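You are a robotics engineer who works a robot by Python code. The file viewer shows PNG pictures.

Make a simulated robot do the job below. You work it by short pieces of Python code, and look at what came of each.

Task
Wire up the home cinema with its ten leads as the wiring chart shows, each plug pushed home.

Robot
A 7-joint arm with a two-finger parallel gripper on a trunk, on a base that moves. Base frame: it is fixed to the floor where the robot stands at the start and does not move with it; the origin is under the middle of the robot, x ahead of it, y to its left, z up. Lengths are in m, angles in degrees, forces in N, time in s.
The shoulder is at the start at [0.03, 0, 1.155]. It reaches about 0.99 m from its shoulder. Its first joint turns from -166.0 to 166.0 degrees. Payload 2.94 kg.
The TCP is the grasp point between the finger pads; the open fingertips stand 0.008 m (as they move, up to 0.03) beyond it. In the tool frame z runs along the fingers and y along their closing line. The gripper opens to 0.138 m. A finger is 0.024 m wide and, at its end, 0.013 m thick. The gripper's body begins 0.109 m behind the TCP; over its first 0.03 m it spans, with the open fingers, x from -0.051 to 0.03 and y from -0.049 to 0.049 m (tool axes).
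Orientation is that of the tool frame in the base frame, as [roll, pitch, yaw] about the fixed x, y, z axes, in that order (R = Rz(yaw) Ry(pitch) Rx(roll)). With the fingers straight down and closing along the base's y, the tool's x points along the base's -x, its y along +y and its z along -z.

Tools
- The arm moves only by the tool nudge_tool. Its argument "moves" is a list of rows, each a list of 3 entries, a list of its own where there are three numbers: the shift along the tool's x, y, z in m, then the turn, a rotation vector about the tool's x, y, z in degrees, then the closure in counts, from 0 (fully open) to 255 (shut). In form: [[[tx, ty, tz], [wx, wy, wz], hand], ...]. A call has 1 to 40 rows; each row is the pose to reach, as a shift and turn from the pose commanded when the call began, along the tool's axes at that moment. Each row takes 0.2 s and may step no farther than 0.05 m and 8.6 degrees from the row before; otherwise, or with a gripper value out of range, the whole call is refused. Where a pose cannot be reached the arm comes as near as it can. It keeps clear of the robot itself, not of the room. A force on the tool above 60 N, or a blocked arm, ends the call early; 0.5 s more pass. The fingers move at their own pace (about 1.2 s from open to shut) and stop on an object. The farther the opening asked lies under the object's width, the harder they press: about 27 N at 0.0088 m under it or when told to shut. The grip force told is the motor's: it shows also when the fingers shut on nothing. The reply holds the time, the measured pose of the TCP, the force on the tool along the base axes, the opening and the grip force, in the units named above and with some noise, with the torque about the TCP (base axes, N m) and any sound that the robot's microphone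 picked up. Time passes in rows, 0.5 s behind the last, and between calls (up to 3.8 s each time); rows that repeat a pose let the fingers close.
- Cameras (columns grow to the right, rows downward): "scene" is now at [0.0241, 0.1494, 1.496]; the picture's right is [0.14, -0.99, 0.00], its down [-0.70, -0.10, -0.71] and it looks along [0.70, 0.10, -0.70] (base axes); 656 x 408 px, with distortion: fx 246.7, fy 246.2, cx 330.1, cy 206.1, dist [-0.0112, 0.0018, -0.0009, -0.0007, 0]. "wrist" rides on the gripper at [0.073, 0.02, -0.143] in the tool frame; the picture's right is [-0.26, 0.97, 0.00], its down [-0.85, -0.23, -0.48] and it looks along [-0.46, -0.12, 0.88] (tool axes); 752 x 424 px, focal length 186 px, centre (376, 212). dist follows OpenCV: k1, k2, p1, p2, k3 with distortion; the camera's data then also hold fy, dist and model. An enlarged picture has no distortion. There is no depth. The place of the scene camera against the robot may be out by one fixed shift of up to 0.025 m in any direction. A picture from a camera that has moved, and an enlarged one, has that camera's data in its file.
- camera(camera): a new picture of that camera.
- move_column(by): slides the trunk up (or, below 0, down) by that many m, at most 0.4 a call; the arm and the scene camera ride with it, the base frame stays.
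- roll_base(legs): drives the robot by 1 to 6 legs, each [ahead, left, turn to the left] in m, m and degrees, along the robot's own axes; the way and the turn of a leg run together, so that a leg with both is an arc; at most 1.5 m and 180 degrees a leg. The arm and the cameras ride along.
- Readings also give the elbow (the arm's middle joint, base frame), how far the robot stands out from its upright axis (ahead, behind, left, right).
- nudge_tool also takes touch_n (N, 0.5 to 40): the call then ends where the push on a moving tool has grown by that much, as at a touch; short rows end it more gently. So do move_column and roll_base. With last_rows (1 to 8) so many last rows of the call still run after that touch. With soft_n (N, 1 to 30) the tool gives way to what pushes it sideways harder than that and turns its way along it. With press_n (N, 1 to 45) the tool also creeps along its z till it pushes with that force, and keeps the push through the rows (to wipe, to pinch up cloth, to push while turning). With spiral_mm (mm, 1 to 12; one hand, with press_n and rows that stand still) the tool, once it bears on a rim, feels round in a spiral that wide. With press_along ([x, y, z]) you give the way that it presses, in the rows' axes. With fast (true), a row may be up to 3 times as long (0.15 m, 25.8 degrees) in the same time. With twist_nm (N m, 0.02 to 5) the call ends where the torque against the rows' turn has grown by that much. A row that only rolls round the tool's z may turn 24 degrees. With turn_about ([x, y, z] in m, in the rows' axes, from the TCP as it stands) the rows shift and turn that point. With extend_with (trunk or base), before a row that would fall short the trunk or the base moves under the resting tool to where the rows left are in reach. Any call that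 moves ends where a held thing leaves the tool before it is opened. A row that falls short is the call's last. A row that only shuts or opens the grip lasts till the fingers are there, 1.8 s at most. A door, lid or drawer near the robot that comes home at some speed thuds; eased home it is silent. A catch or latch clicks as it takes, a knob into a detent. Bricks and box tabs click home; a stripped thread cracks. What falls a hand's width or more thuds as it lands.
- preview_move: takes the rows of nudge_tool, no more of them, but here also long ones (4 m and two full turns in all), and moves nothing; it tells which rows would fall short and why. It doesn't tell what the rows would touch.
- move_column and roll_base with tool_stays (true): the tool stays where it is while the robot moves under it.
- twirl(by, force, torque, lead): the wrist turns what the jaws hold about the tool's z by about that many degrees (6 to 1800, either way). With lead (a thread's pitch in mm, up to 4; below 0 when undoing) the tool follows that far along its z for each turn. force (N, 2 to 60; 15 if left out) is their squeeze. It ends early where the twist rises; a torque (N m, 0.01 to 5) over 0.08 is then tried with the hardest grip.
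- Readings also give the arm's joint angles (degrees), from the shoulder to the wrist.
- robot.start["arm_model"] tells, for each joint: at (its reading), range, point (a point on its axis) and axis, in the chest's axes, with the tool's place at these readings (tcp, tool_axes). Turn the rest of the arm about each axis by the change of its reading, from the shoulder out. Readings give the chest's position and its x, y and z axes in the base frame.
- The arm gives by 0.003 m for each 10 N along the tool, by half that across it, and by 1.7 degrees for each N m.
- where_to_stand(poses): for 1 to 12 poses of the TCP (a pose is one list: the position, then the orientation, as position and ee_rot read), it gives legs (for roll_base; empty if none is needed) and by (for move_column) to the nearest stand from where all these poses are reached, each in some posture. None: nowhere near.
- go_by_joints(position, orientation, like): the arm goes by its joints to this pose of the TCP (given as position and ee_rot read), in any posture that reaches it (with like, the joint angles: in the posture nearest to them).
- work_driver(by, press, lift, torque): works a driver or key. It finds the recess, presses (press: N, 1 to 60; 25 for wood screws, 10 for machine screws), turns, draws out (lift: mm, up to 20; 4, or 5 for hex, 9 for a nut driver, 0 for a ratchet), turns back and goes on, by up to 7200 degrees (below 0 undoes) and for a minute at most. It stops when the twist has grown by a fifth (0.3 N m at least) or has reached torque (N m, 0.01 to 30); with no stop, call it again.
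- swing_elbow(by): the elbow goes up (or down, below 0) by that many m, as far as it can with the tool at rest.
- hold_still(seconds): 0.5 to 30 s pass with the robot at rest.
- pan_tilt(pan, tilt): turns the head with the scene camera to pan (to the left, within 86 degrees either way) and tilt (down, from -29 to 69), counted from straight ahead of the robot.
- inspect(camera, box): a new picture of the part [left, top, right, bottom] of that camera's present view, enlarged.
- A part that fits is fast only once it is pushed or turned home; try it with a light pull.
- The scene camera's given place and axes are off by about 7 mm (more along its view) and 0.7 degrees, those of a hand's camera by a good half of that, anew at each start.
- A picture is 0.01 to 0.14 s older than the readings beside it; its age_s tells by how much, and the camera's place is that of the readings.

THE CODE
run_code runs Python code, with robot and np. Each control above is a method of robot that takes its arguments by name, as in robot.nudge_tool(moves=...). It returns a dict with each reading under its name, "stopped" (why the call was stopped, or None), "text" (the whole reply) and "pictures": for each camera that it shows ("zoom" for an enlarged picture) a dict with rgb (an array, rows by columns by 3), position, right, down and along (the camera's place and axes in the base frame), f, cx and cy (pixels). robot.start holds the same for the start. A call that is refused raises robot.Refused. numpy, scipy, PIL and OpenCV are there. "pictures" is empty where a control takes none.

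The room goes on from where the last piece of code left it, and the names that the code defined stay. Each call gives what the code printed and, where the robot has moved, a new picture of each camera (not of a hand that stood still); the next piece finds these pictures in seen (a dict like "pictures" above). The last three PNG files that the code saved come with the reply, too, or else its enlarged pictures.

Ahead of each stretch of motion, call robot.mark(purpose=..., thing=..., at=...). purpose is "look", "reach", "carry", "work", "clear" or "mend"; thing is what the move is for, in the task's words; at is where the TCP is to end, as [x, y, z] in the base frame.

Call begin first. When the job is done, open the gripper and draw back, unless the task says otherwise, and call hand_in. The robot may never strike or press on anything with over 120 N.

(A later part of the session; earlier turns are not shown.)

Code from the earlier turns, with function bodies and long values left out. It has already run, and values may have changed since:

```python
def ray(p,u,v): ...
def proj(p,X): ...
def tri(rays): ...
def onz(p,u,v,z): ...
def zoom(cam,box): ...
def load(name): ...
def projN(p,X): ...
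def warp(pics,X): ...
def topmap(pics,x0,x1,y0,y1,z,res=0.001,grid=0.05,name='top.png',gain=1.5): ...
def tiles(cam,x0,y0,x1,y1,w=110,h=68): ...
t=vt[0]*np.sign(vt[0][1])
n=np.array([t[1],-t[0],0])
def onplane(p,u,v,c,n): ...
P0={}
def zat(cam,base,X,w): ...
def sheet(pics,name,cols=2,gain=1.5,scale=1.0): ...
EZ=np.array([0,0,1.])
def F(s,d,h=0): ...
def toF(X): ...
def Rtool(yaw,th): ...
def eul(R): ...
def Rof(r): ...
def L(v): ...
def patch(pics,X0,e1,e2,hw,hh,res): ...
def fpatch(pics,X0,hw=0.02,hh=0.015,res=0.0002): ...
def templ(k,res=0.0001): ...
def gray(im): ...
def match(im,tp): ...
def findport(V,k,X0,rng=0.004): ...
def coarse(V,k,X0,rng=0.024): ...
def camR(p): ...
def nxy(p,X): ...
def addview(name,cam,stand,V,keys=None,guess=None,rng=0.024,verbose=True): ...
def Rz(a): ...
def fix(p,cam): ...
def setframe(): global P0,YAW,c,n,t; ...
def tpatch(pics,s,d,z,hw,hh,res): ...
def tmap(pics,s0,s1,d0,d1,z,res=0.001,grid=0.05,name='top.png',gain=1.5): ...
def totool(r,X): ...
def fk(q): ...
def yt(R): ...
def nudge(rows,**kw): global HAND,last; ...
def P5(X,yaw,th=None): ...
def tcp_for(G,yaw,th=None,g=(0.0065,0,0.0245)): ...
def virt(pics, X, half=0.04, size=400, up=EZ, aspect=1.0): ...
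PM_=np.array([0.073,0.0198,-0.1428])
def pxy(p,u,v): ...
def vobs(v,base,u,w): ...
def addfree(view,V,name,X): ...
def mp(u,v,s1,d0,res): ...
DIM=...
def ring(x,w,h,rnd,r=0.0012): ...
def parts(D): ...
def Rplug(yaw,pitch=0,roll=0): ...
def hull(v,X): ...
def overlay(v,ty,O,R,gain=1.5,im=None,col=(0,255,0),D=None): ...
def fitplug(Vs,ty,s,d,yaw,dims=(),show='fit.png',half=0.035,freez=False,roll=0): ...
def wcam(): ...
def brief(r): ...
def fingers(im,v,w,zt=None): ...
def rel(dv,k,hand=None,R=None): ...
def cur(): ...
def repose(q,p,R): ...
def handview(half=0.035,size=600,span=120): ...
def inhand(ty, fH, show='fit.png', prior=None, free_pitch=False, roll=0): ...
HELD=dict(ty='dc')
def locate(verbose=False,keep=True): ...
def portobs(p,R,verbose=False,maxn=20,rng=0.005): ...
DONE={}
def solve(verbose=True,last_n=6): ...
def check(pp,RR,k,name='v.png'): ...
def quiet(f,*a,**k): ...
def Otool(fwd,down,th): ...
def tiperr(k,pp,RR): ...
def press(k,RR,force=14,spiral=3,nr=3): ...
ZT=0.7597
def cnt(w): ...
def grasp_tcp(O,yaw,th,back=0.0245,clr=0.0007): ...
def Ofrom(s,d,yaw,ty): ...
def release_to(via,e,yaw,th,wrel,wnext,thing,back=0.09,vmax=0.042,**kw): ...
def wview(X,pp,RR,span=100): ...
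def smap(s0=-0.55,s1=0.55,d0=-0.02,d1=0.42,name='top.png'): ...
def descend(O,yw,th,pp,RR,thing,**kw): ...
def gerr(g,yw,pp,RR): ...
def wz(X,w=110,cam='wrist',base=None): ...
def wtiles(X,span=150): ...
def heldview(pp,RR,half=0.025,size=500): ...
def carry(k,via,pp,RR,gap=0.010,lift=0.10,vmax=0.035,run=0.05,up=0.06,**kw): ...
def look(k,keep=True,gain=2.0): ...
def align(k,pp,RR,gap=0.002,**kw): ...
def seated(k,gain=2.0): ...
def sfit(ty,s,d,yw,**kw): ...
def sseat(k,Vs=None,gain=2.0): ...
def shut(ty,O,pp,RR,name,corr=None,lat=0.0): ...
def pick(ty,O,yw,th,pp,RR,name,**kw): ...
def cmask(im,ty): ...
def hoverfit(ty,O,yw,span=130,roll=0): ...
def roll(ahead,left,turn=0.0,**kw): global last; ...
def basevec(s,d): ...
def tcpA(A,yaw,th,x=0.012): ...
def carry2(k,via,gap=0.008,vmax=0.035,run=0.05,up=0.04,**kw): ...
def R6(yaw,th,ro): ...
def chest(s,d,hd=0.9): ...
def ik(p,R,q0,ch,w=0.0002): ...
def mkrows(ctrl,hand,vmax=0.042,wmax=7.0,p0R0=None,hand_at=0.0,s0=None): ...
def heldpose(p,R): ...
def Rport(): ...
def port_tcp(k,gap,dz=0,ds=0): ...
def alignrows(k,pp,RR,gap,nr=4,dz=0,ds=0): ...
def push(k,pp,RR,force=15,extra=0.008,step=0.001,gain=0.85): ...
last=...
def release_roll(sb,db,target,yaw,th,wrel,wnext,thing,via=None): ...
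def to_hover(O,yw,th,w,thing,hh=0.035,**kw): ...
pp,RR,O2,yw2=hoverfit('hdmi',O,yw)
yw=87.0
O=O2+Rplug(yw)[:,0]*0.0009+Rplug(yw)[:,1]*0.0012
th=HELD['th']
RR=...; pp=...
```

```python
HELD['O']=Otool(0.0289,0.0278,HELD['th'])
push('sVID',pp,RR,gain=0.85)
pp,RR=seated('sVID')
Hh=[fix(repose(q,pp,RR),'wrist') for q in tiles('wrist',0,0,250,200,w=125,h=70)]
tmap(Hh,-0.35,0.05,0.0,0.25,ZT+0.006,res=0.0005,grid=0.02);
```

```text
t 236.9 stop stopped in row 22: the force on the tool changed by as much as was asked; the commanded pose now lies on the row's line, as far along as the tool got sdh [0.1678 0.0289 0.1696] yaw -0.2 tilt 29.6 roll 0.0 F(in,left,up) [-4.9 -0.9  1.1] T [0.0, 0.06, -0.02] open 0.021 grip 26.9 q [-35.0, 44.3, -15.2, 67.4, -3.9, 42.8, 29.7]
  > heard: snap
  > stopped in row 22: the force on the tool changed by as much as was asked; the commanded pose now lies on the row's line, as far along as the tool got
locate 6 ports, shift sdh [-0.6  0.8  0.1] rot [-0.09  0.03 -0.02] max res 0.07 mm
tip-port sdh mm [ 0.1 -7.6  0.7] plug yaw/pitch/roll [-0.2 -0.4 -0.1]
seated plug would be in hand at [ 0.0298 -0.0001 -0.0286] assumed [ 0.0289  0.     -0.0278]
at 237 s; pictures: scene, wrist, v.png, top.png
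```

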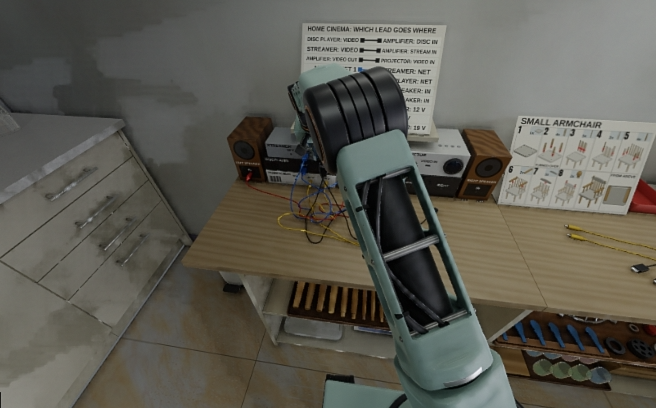

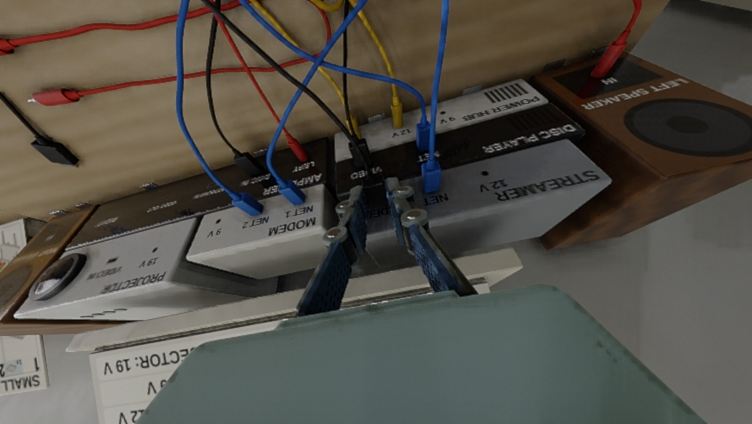

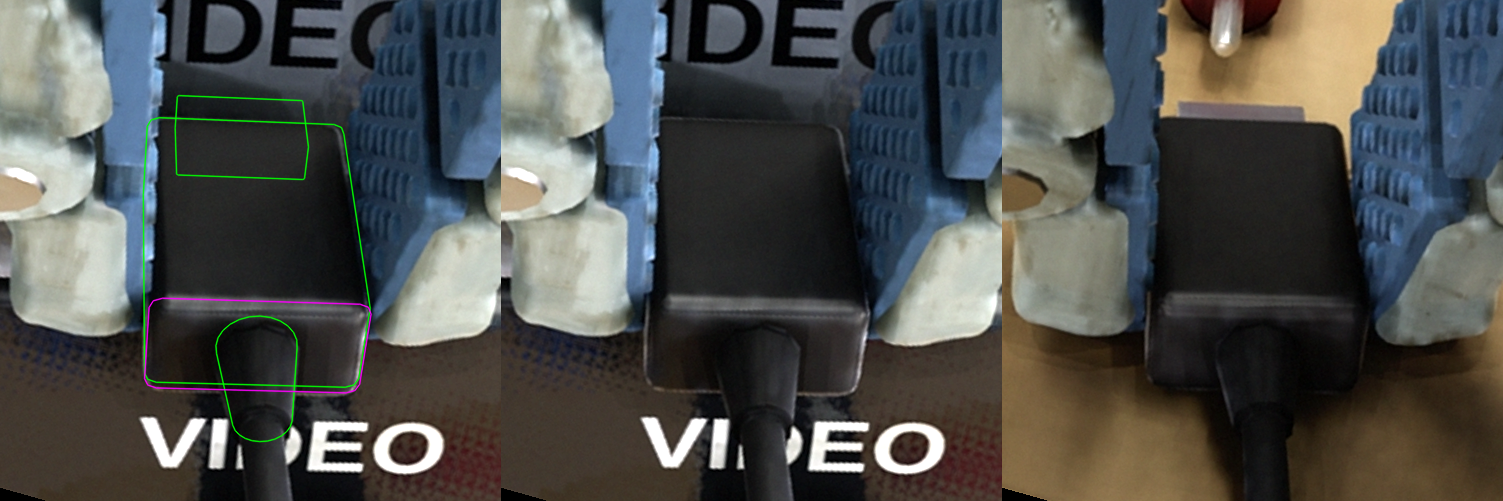

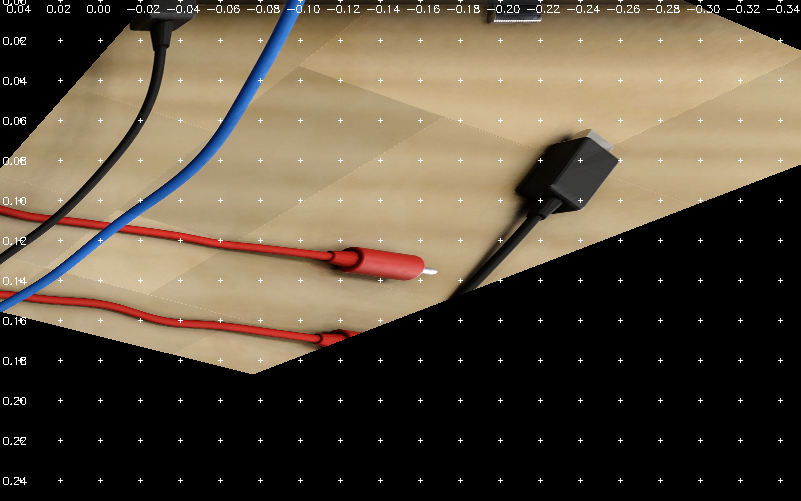

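```python
DONE['sVID']='KM2'
O,yw,_=fitplug([Hh],'hdmi',-0.233,0.087,-38,show=None)
g=grasp_tcp(O,yw,30)
release_to([P5(F(-0.05,0.17,0.27),-20,30)],g+EZ*0.035,yw,30,0.031,0.033,'second black lead')
pp,RR,O2,yw2=hoverfit('hdmi',O,yw)
T=smap(-0.45,0.4)
```

```text
hdmi centre [-0.2328  0.0879  0.0058] yaw -37.9 {}
17 every row is in reach
t 237.4 stop None sdh [0.1683 0.0281 0.1706] yaw -0.1 tilt 30.1 roll 0.1 F(in,left,up) [-0.4 -0.3  0. ] T [0.0, 0.0, -0.03] open 0.0307 grip 0.1 q [-35.3, 44.2, -15.5, 67.9, -4.0, 42.0, 30.0]
  > mean force: [-1.23, -0.55, 0.08]
t 241.1 stop None sdh [-0.2256  0.0954  0.0645] yaw -37.8 tilt 30.3 roll 0.5 F(in,left,up) [0.7 0.4 0. ] T [0.0, -0.01, 0.0] open 0.0332 grip 0.1 q [-16.0, 39.0, -26.9, 101.2, -2.4, 17.8, 39.1]
locate 5 ports, shift sdh [ 0.5  1.  -0.1] rot [-0.11 -0.01 -0.04] max res 0.12 mm
hdmi centre [-0.2348  0.0885  0.0058] yaw -38.2 {}
at 241 s; pictures: scene, wrist, fit.png, top.png
```

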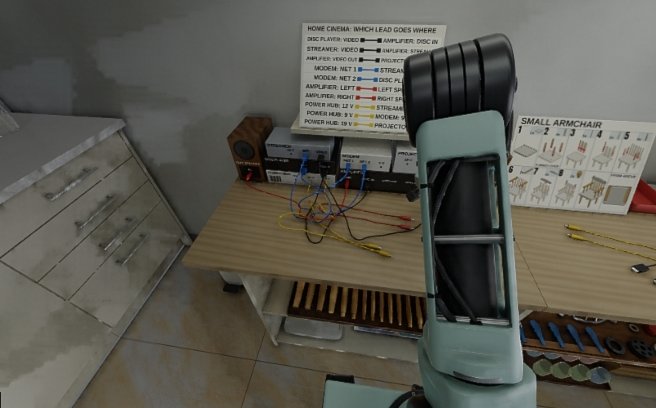

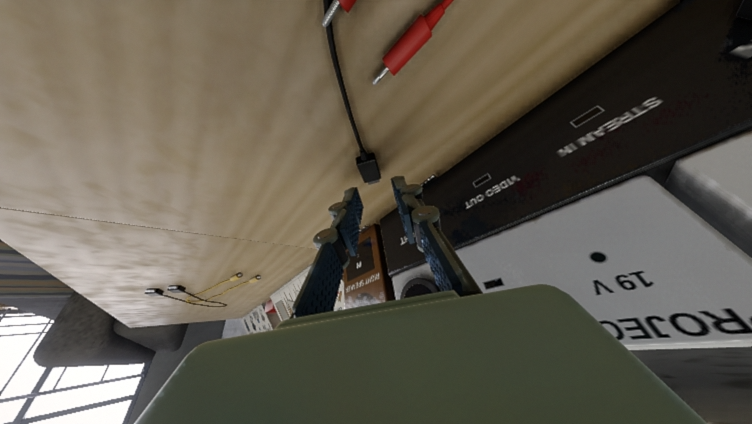

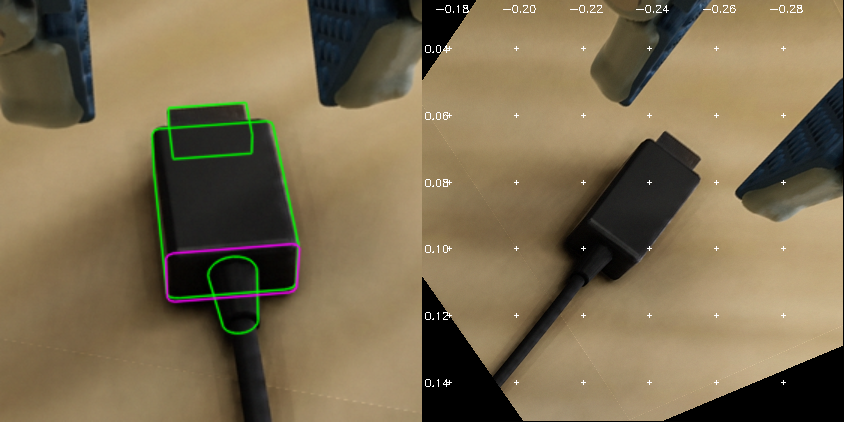

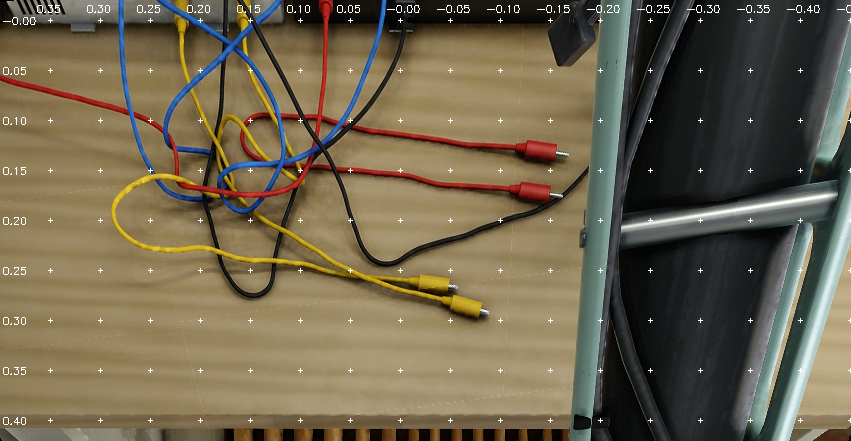

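```python
yw=yw2;O=O2+Rplug(yw)[:,0]*0.0005
pp,RR=pick('hdmi',O,yw,30,pp,RR,'second black lead',clr=0.0003)
```

```text
t 242.2 stop None sdh [-0.2259  0.0989  0.0333] yaw -38.3 tilt 30.0 roll 0.1 F(in,left,up) [ 0.9 -0.3 -0.2] T [0.03, -0.01, -0.02] open 0.0332 grip 0.1 q [-15.9, 42.6, -26.6, 101.5, -1.6, 14.9, 40.1]
locate 4 ports, shift sdh [-0.2  0.5 -0.9] rot [-0.05  0.01 -0.04] max res 0.14 mm
grasp err (along,left,up) mm [-0.9  0.1  1. ] A over table 1.3
t 243.0 stop None sdh [-0.2257  0.0986  0.0332] yaw -38.3 tilt 30.0 roll 0.1 F(in,left,up) [-0.1 -0.6  0.1] T [-0.02, 0.01, -0.02] open 0.0208 grip 26.4 q [-15.9, 42.6, -26.6, 101.5, -1.6, 14.9, 40.1]
  > mean force: [0.35, 0.25, 0.5]
locate 4 ports, shift sdh [-0.1  0.5 -0.9] rot [-0.05  0.01 -0.02] max res 0.13 mm
held fwd/down [ 0.0293  0.     -0.0266] 30.00870203865485
at 243 s; pictures: scene, wrist, v.png
```

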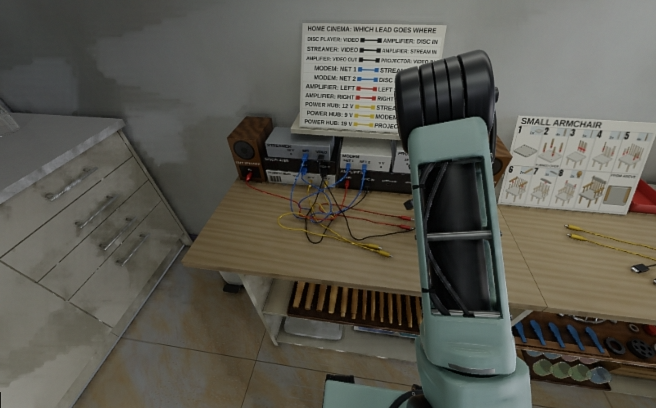

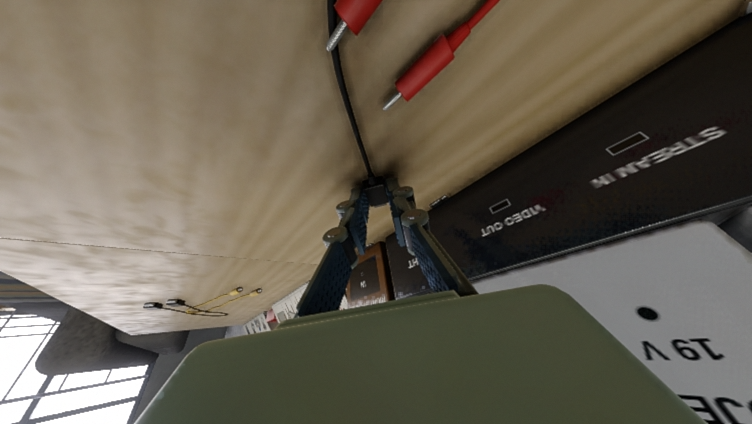

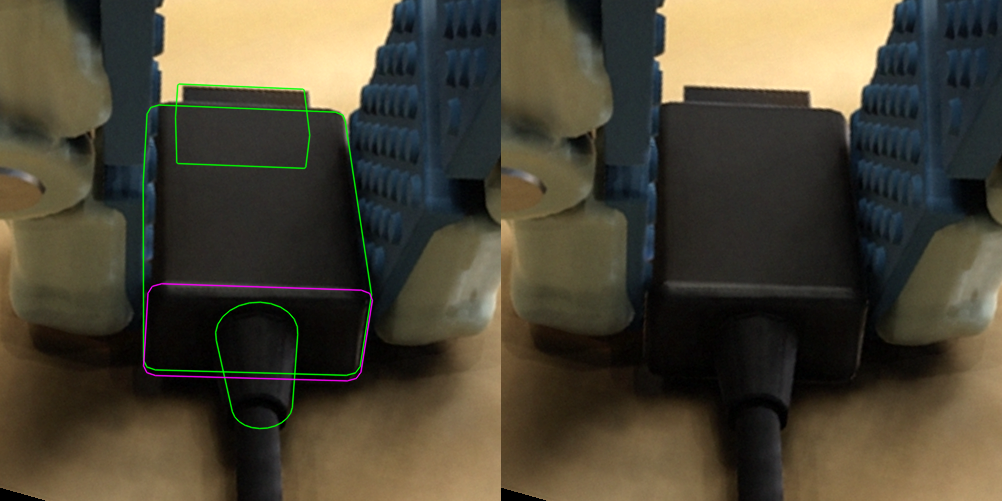

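```python
import inspect as _i
print(HELD, DONE)
print(cur())
smap(-0.45,0.35)
```

```text
{'ty': 'hdmi', 'O': array([-0.0121,  0.    ,  0.0377]), 'th': np.float64(30.00870203865485), 'name': 'second black lead', 'ref': array([[[52, 46, 30],
        [52, 46, 30],
        [52, 45, 30],
        ...,
        [13, 21, 27],
        [15, 22, 28],
        [16, 23, 28]],

       [[52, 46, 30],
        [52, 45, 30],
        [52, 45, 30],
        ...,
        [13, 20, 27],
        [14, 21, 28],
        [15, 22, 28]],

       [[52, 46, 30],
        [52, 45, 29],
        [52, 45, 29],
        ...,
        [15, 21, 28],
        [15, 22, 28],
        [15, 22, 28]],

       ...,

       [[ 0,  0,  0],
        [ 0,  0,  0],
        [ 0,  0,  0],
        ...,
        [91, 76, 55],
        [90, 76, 55],
        [91, 77, 55]],

       [[ 0,  0,  0],
        [ 0,  0,  0],
        [ 0,  0,  0],
        ...,
        [90, 75, 55],
        [90, 75, 55],
        [91, 76, 56]],

       [[ 0,  0,  0],
        [ 0,  0,  0],
        [ 0,  0,  0],
        ...,
        [91, 76, 56],
        [90, 75, 56],
        [91, 76, 56]]], shape=(501, 501, 3), dtype=uint8)} {'hub19': 'Y2b', 'aDISC': 'KL1', 'dVID': 'KL2', 'hub12': 'Ya', 'aL': 'Rb', 'LS': 'Ra', 'mN2': 'BR1', 'dNET': 'BR2', 'mN1': 'BL1', 'sNET': 'BL2', 'sVID': 'KM2'}
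(array([0.7504, 0.2672, 0.7929]), array([[-0.7381,  0.5225,  0.4268],
       [ 0.4531,  0.8526, -0.2603],
       [-0.4999,  0.0012, -0.8661]]))
at 243 s; pictures: top.png
```

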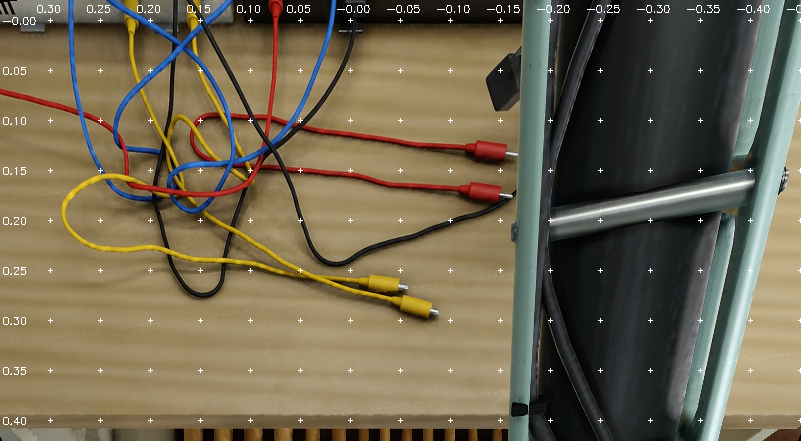

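```python
print(DIM)
print(toF(pp), yt(RR))
a=robot.camera(camera='wrist');b=robot.camera(camera='scene')
from PIL import Image
Image.fromarray(a['pictures']['wrist']['rgb']).resize((1504,848)).save('w.png')
Image.fromarray(b['pictures']['scene']['rgb']).resize((1312,816)).save('s.png')
```

```text
{'dc': {'L': 0.03, 'w': 0.013, 'h': 0.013, 'rnd': True, 'tl': 0.008, 'tw': 0.0055, 'th': 0.0055, 'rl': 0.01}, 'rca': {'L': 0.03, 'w': 0.013, 'h': 0.013, 'rnd': True, 'tl': 0.013, 'tw': 0.0035, 'th': 0.0035, 'rl': 0.01}, 'hdmi': {'L': 0.03, 'w': 0.021, 'h': 0.0115, 'rnd': False, 'tl': 0.0085, 'tw': 0.014, 'th': 0.0046, 'rl': 0.01}, 'net': {'L': 0.03, 'w': 0.0155, 'h': 0.0138, 'rnd': False, 'tl': 0.012, 'tw': 0.0117, 'th': 0.0082, 'rl': 0.01}}
[-0.2258  0.099   0.0323] (np.float64(-31.521887830226117), np.float64(30.00870203865485))
at 243 s; pictures: w.png, s.png
```

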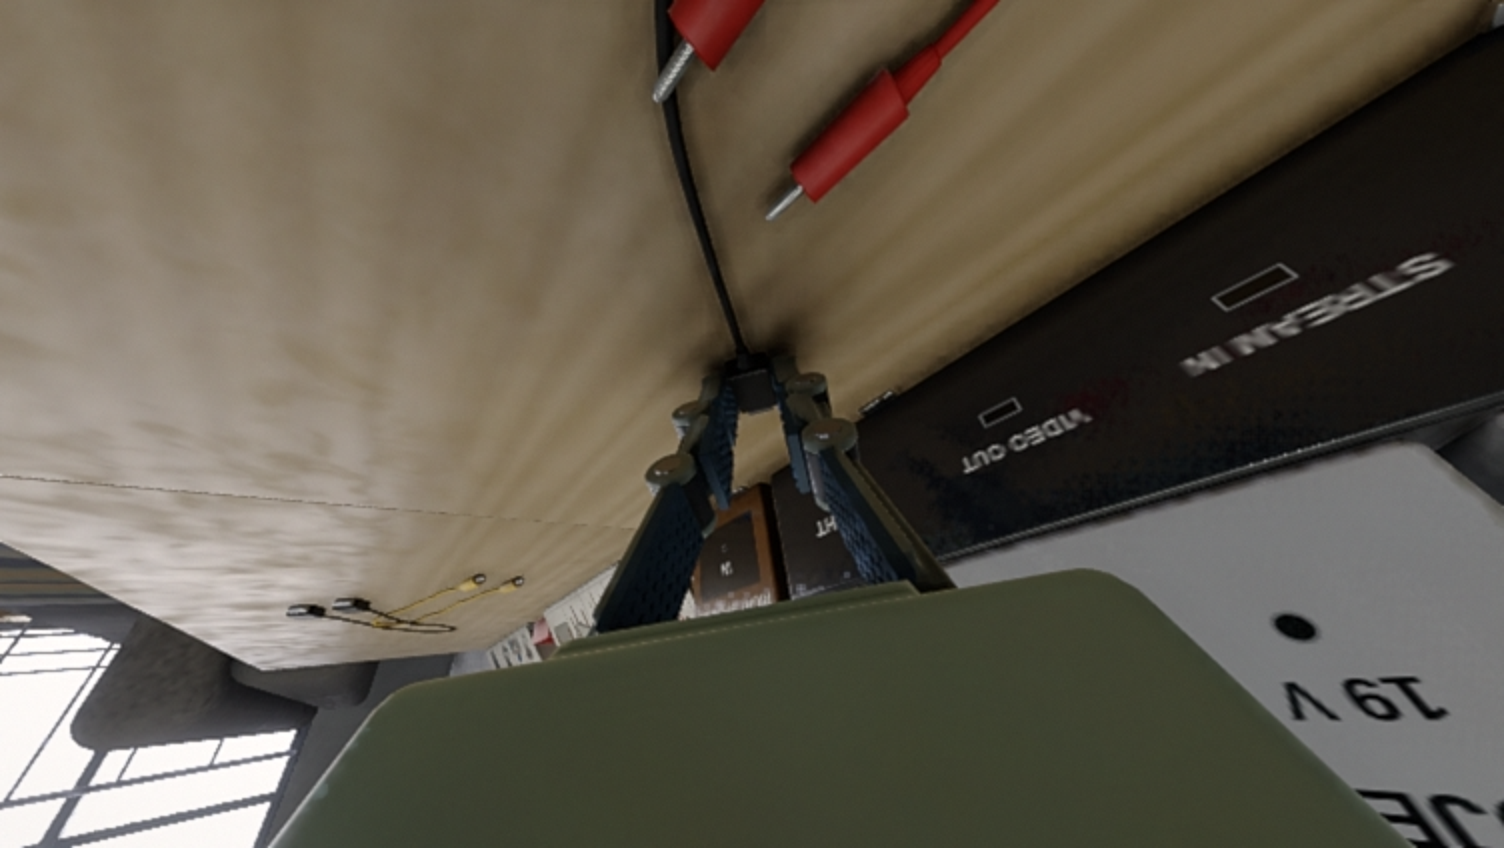

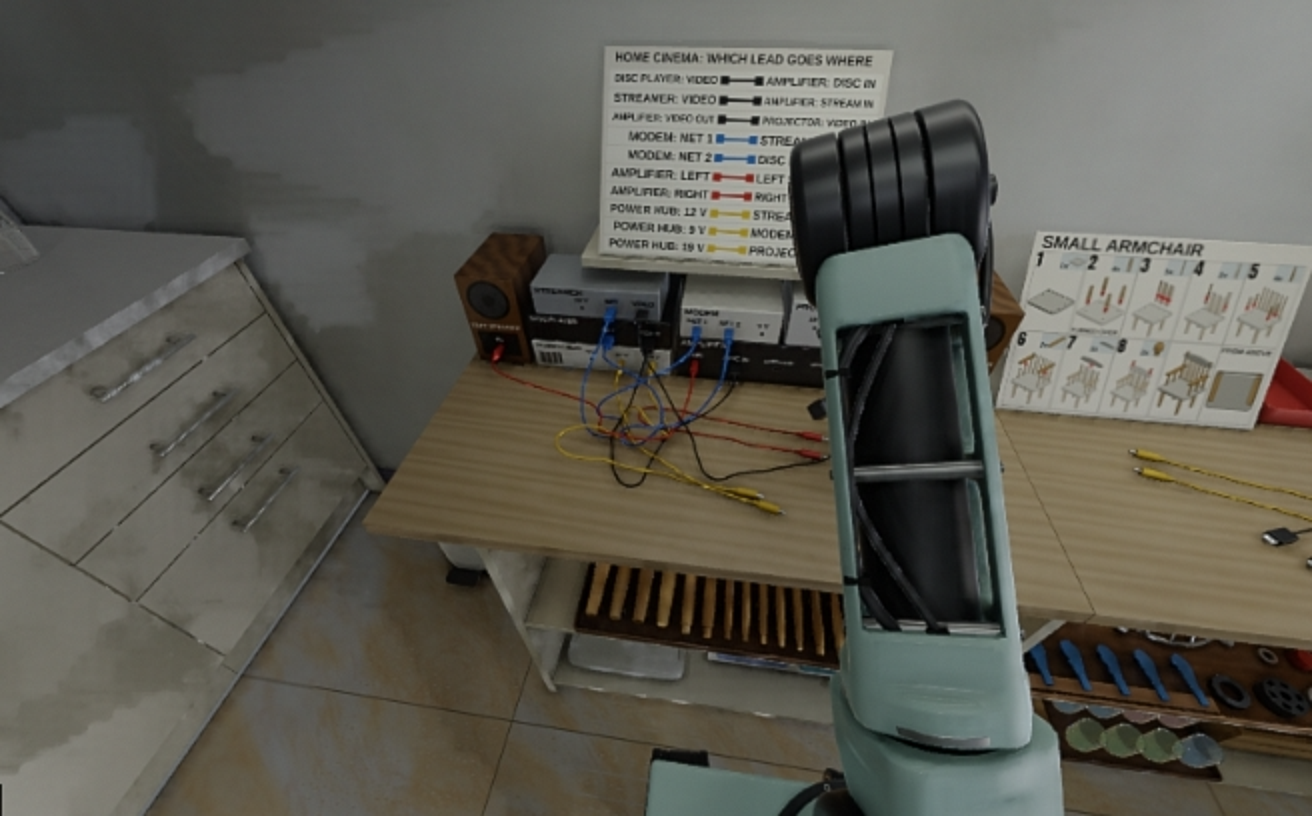

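```python
HELD['O'][1]=-0.0002
th=HELD['th']
r=carry2('aSTR',[P5(F(-0.245,0.17,0.04),-38,th),P5(F(-0.24,0.19,0.14),-30,th),P5(F(-0.12,0.20,0.16),-10,th)],gap=0.008,vmax=0.035)
if r: pp,RR=r
```

```text
13 every row is in reach
t 246.0 stop None sdh [-0.0808  0.0466  0.0653] yaw 0.1 tilt 29.9 roll 0.0 F(in,left,up) [-0.3 -0.6  0.2] T [0.04, 0.0, -0.01] open 0.0208 grip 26.7 q [-3.0, 38.9, -0.4, 95.6, -5.6, 15.9, 8.6]
locate 4 ports, shift sdh [ 0.1  0.3 -0.8] rot [-0.15  0.01 -0.09] max res 0.12 mm
tip-port sdh mm [-1.   9.2 -1. ] plug yaw/pitch/roll [ 0.  -0.2 -0.1]
at 246 s; pictures: scene, wrist, v.png
```

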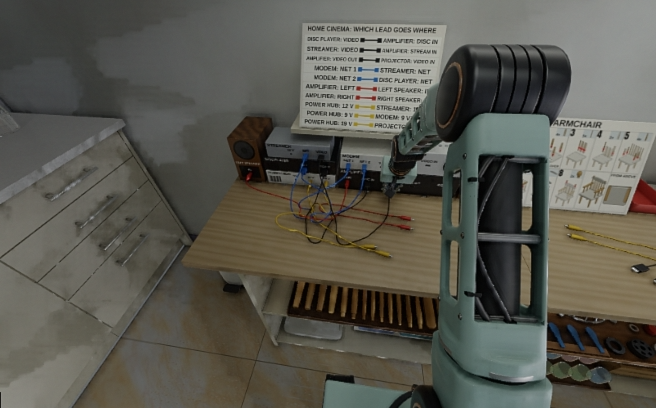

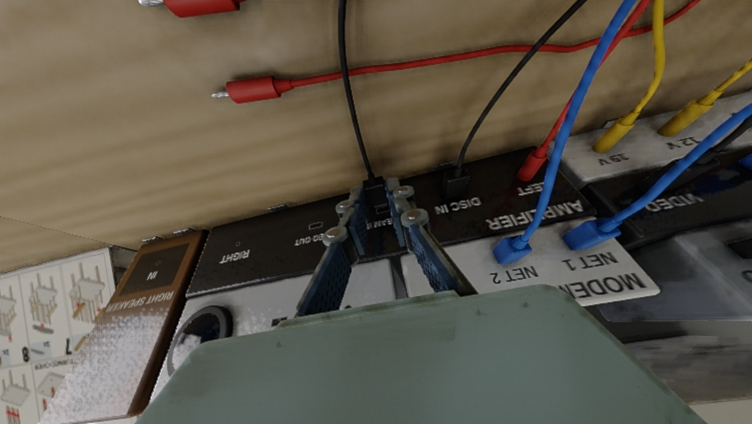

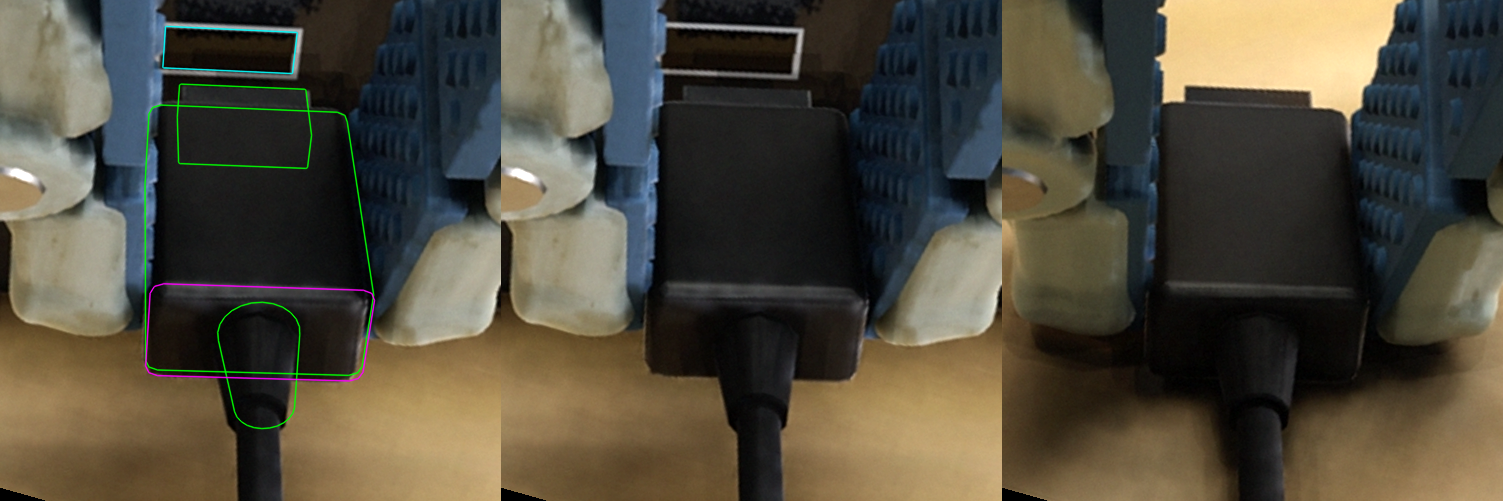

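```python
push('aSTR',pp,RR)
print(last['text'][-300:])
pp,RR=seated('aSTR')
T=smap(-0.45,0.35)
```

```text
t 250.8 stop stopped in row 22: the force on the tool changed by as much as was asked; the commanded pose now lies on the row's line, as far along as the tool got sdh [-0.0787  0.029   0.066 ] yaw 0.3 tilt 29.3 roll -0.1 F(in,left,up) [-3.3 -0.5  1.3] T [-0.07, 0.05, 0.04] open 0.0208 grip 26.9 q [-2.7, 41.0, 0.0, 90.9, -5.5, 18.9, 8.1]
  > heard: snap
  > stopped in row 22: the force on the tool changed by as much as was asked; the commanded pose now lies on the row's line, as far along as the tool got
32, 0.3021, 1.0218]
chest axes: [[0.9909, 0.1344, 0.0005], [-0.1344, 0.9909, 0.0001], [-0.0004, -0.0001, 1.0]]
head pan, tilt: [7.9, 44.7]
heard: snap
stopped in row 22: the force on the tool changed by as much as was asked; the commanded pose now lies on the row's line, as far along as the tool got
locate 4 ports, shift sdh [-1.   1.3  0. ] rot [-0.04 -0.05 -0.13] max res 0.17 mm
tip-port sdh mm [ 0.1 -7.2  0.1] plug yaw/pitch/roll [ 0.2 -0.7 -0.2]
seated plug would be in hand at [ 0.0306 -0.0003 -0.0267] assumed [ 0.0293 -0.0002 -0.0266]
at 251 s; pictures: scene, wrist, v.png, top.png
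```

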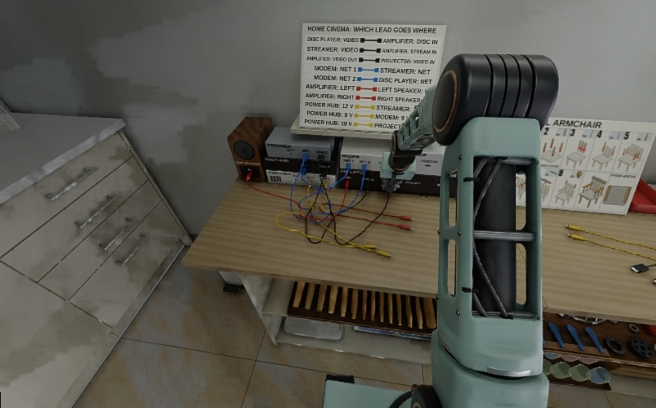

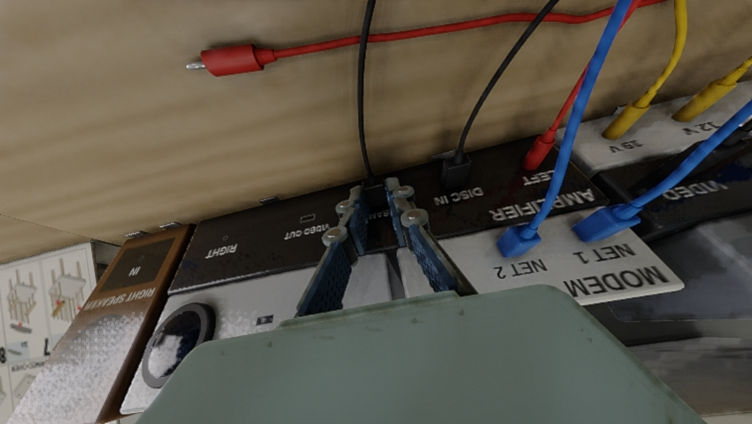

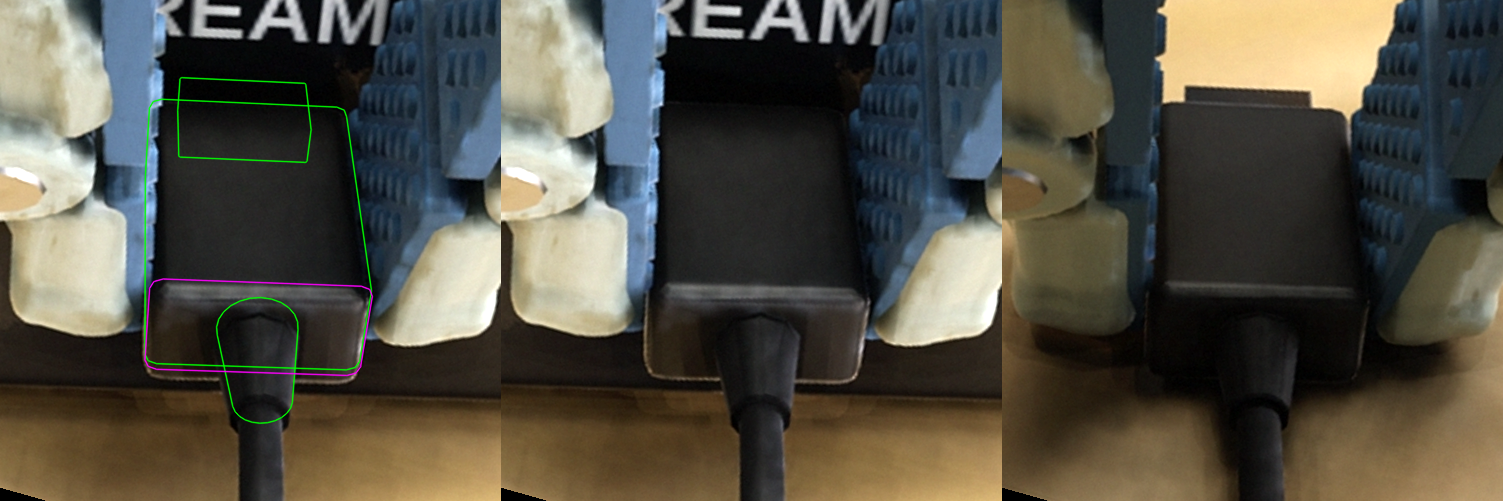

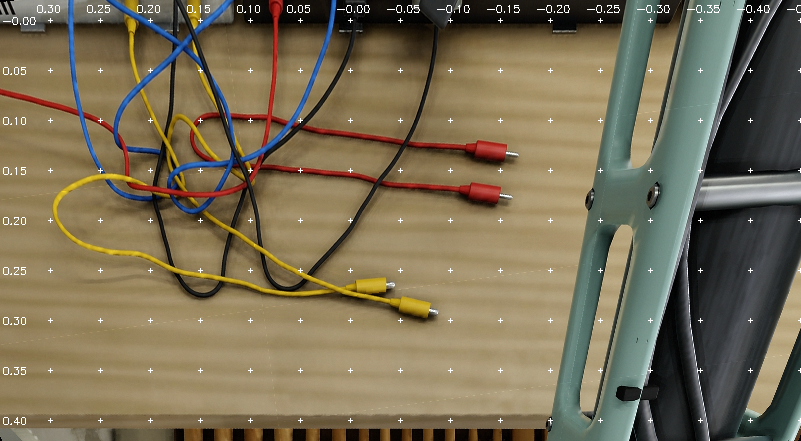

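```python
DONE['aSTR']='KM1'
O2,y2=sfit('rca',-0.134,0.172,-97,show='f2.png');O1,y1=sfit('rca',-0.139,0.131,-97,show='f1.png')
print(toF(O2),y2,toF(O1),y1)
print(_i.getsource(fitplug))
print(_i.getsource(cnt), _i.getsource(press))
```

```text
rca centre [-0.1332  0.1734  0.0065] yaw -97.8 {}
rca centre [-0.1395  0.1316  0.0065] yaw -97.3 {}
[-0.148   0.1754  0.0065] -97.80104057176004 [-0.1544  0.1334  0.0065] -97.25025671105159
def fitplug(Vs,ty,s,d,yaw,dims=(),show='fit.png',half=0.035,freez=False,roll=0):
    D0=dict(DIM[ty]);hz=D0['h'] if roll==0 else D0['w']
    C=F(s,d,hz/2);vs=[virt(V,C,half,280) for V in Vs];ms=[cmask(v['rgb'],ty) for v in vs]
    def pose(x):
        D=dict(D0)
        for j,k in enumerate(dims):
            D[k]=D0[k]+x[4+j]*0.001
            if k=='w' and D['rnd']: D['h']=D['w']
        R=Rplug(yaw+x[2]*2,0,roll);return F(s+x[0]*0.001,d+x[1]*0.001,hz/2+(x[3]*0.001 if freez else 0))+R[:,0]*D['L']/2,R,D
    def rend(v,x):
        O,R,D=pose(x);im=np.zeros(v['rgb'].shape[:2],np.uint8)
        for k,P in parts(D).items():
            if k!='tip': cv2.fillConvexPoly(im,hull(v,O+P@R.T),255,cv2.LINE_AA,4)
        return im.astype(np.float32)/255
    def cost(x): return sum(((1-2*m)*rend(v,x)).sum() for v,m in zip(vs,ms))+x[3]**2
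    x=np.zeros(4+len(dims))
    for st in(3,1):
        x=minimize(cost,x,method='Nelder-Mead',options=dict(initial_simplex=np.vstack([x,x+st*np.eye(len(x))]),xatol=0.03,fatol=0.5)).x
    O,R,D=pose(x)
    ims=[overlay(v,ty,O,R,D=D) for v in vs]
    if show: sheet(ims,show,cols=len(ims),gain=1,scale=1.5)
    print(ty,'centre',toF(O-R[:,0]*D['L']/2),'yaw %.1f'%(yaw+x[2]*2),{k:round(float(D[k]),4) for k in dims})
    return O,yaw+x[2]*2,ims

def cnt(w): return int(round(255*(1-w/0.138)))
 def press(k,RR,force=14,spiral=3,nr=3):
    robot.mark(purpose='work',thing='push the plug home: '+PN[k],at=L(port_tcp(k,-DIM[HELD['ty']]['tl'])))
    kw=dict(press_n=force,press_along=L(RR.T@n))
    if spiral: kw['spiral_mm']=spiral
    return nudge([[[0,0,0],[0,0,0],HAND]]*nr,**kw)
at 251 s; pictures: f2.png, f1.png
```

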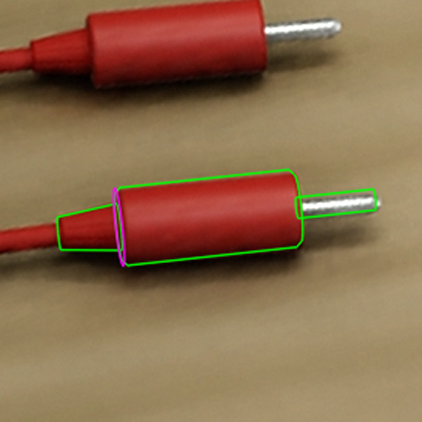

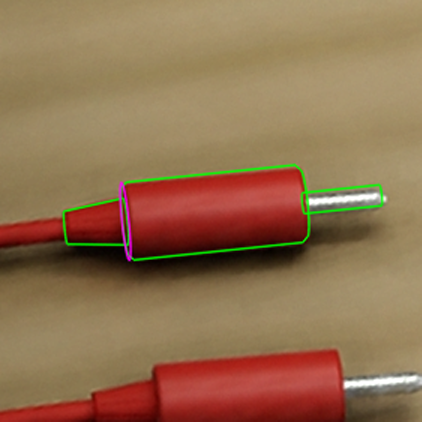

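```python
W=fix(robot.camera(camera='wrist')['pictures']['wrist'],'wrist')
S=fix(wz(F(0.03,0.08,0.07),110,'scene'),'scene')
def blue(rgb):
    r=rgb.astype(float);return ((r[...,2]>1.5*r[...,0]+15)&(r[...,2]>1.2*r[...,1])).astype(np.float32)
mw,ms=blue(W['rgb']),blue(S['rgb'])
G=np.array([[s,d,h] for s in np.arange(0.0,0.09,0.002) for d in np.arange(0.03,0.17,0.002) for h in np.arange(0,0.13,0.002)])
X=F(0,0,0)+G[:,:1]*t-G[:,1:2]*n+G[:,2:]*EZ
def samp(V,m):
    u,v,z=projN(V,X);ok=(u>=0)&(u<m.shape[1]-1)&(v>=0)&(v<m.shape[0]-1)&(z>0)
    o=np.zeros(len(X));o[ok]=m[v[ok].round().astype(int),u[ok].round().astype(int)];return o
hit=(samp(W,mw)*samp(S,ms))>0
for d in np.arange(0.04,0.16,0.01):
    q=G[hit&(abs(G[:,1]-d)<0.003)]
    if len(q): print(round(d,2),len(q),np.round(np.median(q,0),3),np.round(q.min(0),3),np.round(q.max(0),3))
for O_,y_ in((O1,y1),(O2,y2)):
    g=grasp_tcp(O_,y_,30);R=Rtool(YAW+y_,30);print('cam at',toF(g+R@PM_))
```

```text
0.04 123 [0.016 0.04  0.118] [0.008 0.038 0.11 ] [0.074 0.042 0.126]
0.05 40 [0.072 0.05  0.112] [0.008 0.048 0.108] [0.078 0.052 0.126]
0.06 64 [0.074 0.06  0.11 ] [0.014 0.058 0.102] [0.086 0.062 0.128]
0.07 83 [0.018 0.07  0.106] [0.014 0.068 0.1  ] [0.088 0.072 0.128]
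0.08 41 [0.018 0.08  0.102] [0.014 0.078 0.092] [0.02  0.082 0.128]
0.09 27 [0.018 0.09  0.094] [0.016 0.088 0.09 ] [0.02  0.092 0.1  ]
0.1 27 [0.02  0.1   0.088] [0.018 0.098 0.082] [0.024 0.102 0.128]
0.11 35 [0.024 0.11  0.08 ] [0.016 0.108 0.072] [0.03  0.112 0.128]
0.12 29 [0.032 0.12  0.07 ] [0.016 0.118 0.062] [0.038 0.122 0.126]
cam at [0.005  0.0932 0.119 ]
cam at [0.011  0.1336 0.119 ]
at 251 s; pictures: 1551_zoom.png
```

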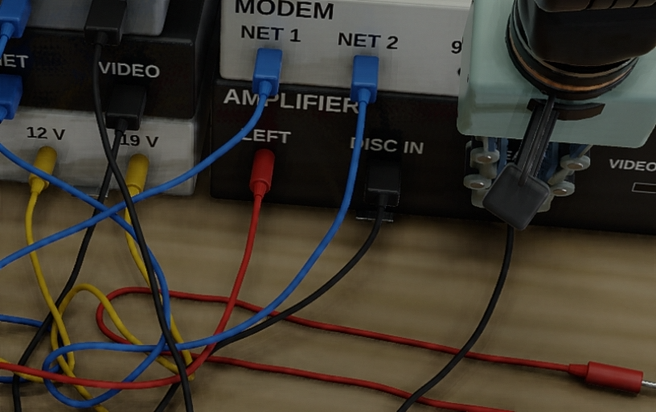

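```python
def reyaw(O,y_old,y_new,piv=0.019): return O-Rplug(y_old)[:,0]*piv+Rplug(y_new)[:,0]*piv
th=30;yg=-92.5
e=grasp_tcp(reyaw(O1,y1,yg),yg,th)+EZ*0.035
ok=release_to([P5(F(-0.12,0.14,0.17),-65,th)],e,yg,th,0.031,0.025,'second red lead',back=0.06)
if ok:
    pp,RR,O,yw=hoverfit('rca',O1,y1)
    sheet(sseat('aSTR'),'seat.png',gain=1)
```

```text
19 every row is in reach
t 251.4 stop None sdh [-0.0781  0.0282  0.0657] yaw 0.3 tilt 29.9 roll 0.0 F(in,left,up) [ 0.4 -1.1  0.3] T [-0.01, 0.02, -0.01] open 0.031 grip 0.2 q [-2.7, 41.0, 0.0, 91.2, -5.5, 18.1, 8.1]
  > mean force: [-1.21, -0.59, 0.57]
t 255.5 stop None sdh [-0.1257  0.1312  0.0657] yaw -92.5 tilt 30.1 roll 0.5 F(in,left,up) [ 0.2  0.4 -0.3] T [0.01, 0.0, 0.0] open 0.0247 grip 0.1 q [-35.6, 55.0, -41.4, 78.4, 3.7, 60.2, 98.7]
locate 3 ports, shift sdh [ 1.   0.3 -0.9] rot [-0.01  0.01 -0.09] max res 0.15 mm
rca centre [-0.1381  0.1318  0.0065] yaw -98.2 {}
at 255 s; pictures: scene, wrist, fit.png, seat.png
```

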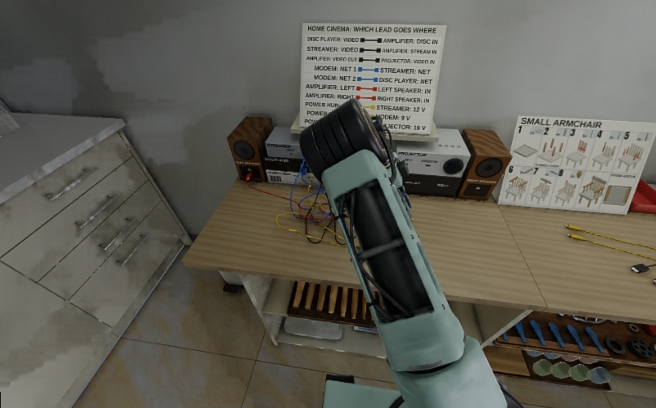

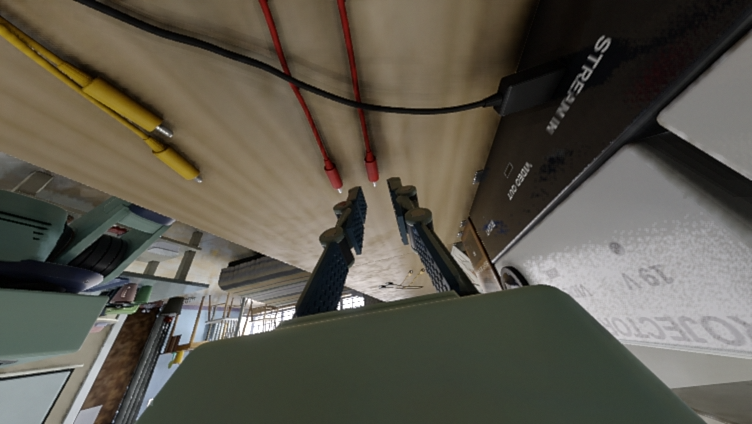

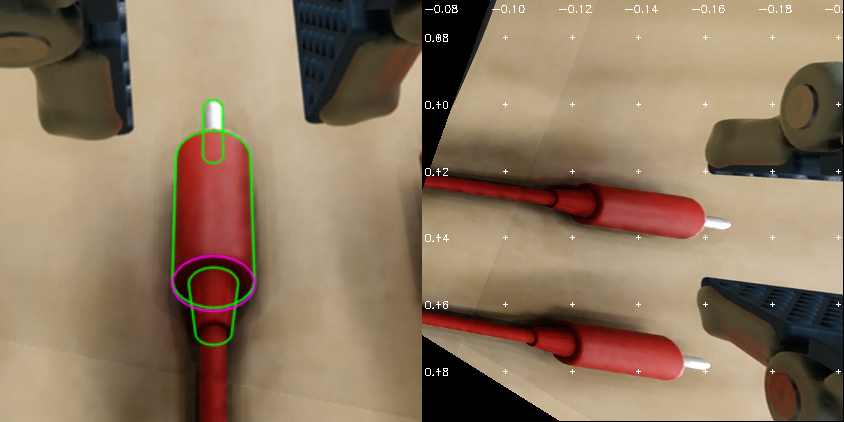

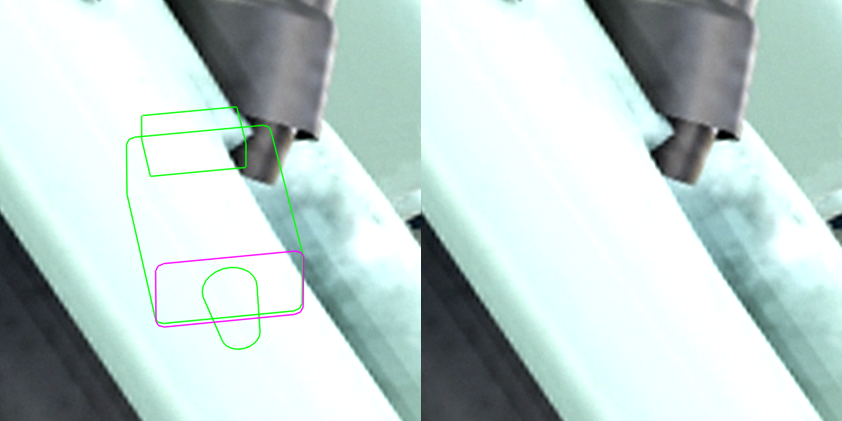

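```python
Hs=wview(P0['aSTR']-n*0.012,pp,RR,130)
sheet(sseat('aSTR',[Hs],gain=2.5),'seat.png',gain=1)
O=O+Rplug(yw)[:,0]*0.0008
yg=-93
pp,RR=pick('rca',reyaw(O,yw,yg),yg,30,pp,RR,'second red lead')
```

```text
Traceback (most recent call last):
  File "code107", line 2, in <module>
    sheet(sseat('aSTR',[Hs],gain=2.5),'seat.png',gain=1)
          ~~~~~^^^^^^^^^^^^^^^^^^^^^^
  File "code41", line 13, in sseat
    X=P0[k]-n*0.012;Vs=Vs or [fix(wz(X,50,'scene'),'scene')];vy=virt(Vs,X,0.03,420)
                                                                ~~~~^^^^^^^^^^^^^^^
  File "code16", line 9, in virt
    o=np.array(pics[0]['position']);a=X-o;D=np.linalg.norm(a);a/=D;r=np.cross(a,up);r/=np.linalg.norm(r);dn=np.cross(a,r)
               ~~~~~~~^^^^^^^^^^^^
TypeError: list indices must be integers or slices, not str
at 255 s; pictures: 1580_zoom.png, 1581_zoom.png, 1582_zoom.png
```

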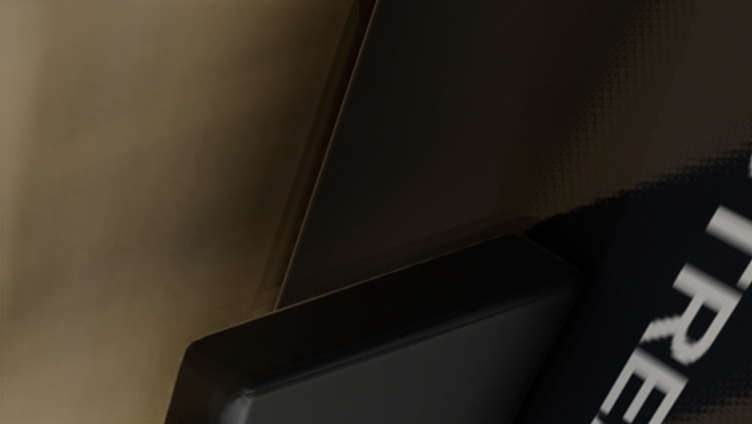

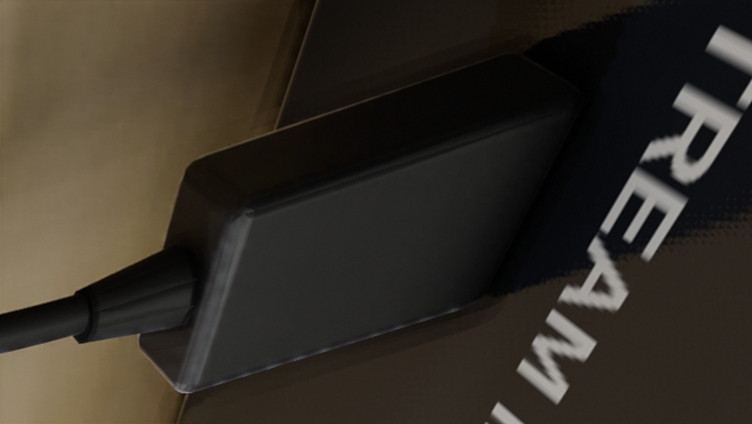

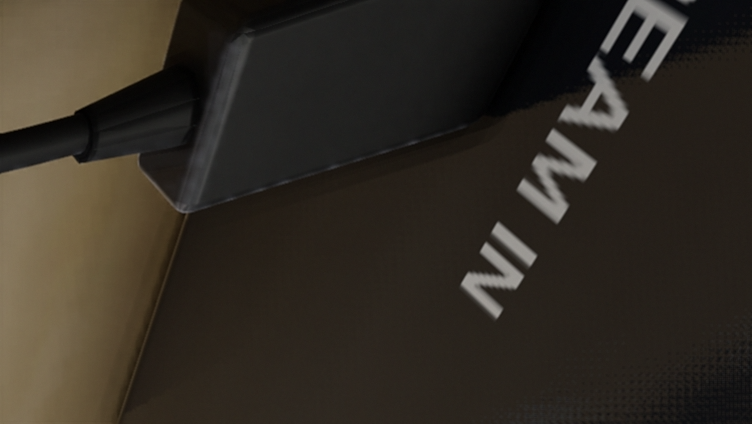

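```python
sheet(sseat('aSTR',Hs,gain=2.5),'seat.png',gain=1)
O=O+Rplug(yw)[:,0]*0.0008
yg=-93
pp,RR=pick('rca',reyaw(O,yw,yg),yg,30,pp,RR,'second red lead')
```

```text
t 256.8 stop None sdh [-0.1272  0.1289  0.0319] yaw -92.9 tilt 29.9 roll 0.1 F(in,left,up) [ 0.7 -0.2 -0.3] T [-0.02, 0.02, 0.03] open 0.0247 grip 0.0 q [-34.3, 58.3, -40.1, 77.6, 4.9, 58.4, 99.5]
locate 4 ports, shift sdh [ 0.8  0.7 -0.3] rot [-0.01 -0.   -0.19] max res 0.12 mm
grasp err (along,left,up) mm [ 0.9  1.3 -0.1] A over table 0.6
t 257.5 stop None sdh [-0.1271  0.1288  0.0318] yaw -92.9 tilt 29.9 roll 0.1 F(in,left,up) [0.5 0.  0.2] T [-0.01, 0.02, -0.02] open 0.0131 grip 27.4 q [-34.3, 58.4, -40.1, 77.6, 4.9, 58.4, 99.5]
  > mean force: [0.18, 0.11, 0.05]
locate 4 ports, shift sdh [ 0.9  0.7 -0.4] rot [-0.01 -0.   -0.18] max res 0.13 mm
held fwd/down [ 0.0278  0.     -0.0249] 29.885975442838195
at 258 s; pictures: scene, wrist, seat.png, v.png
```

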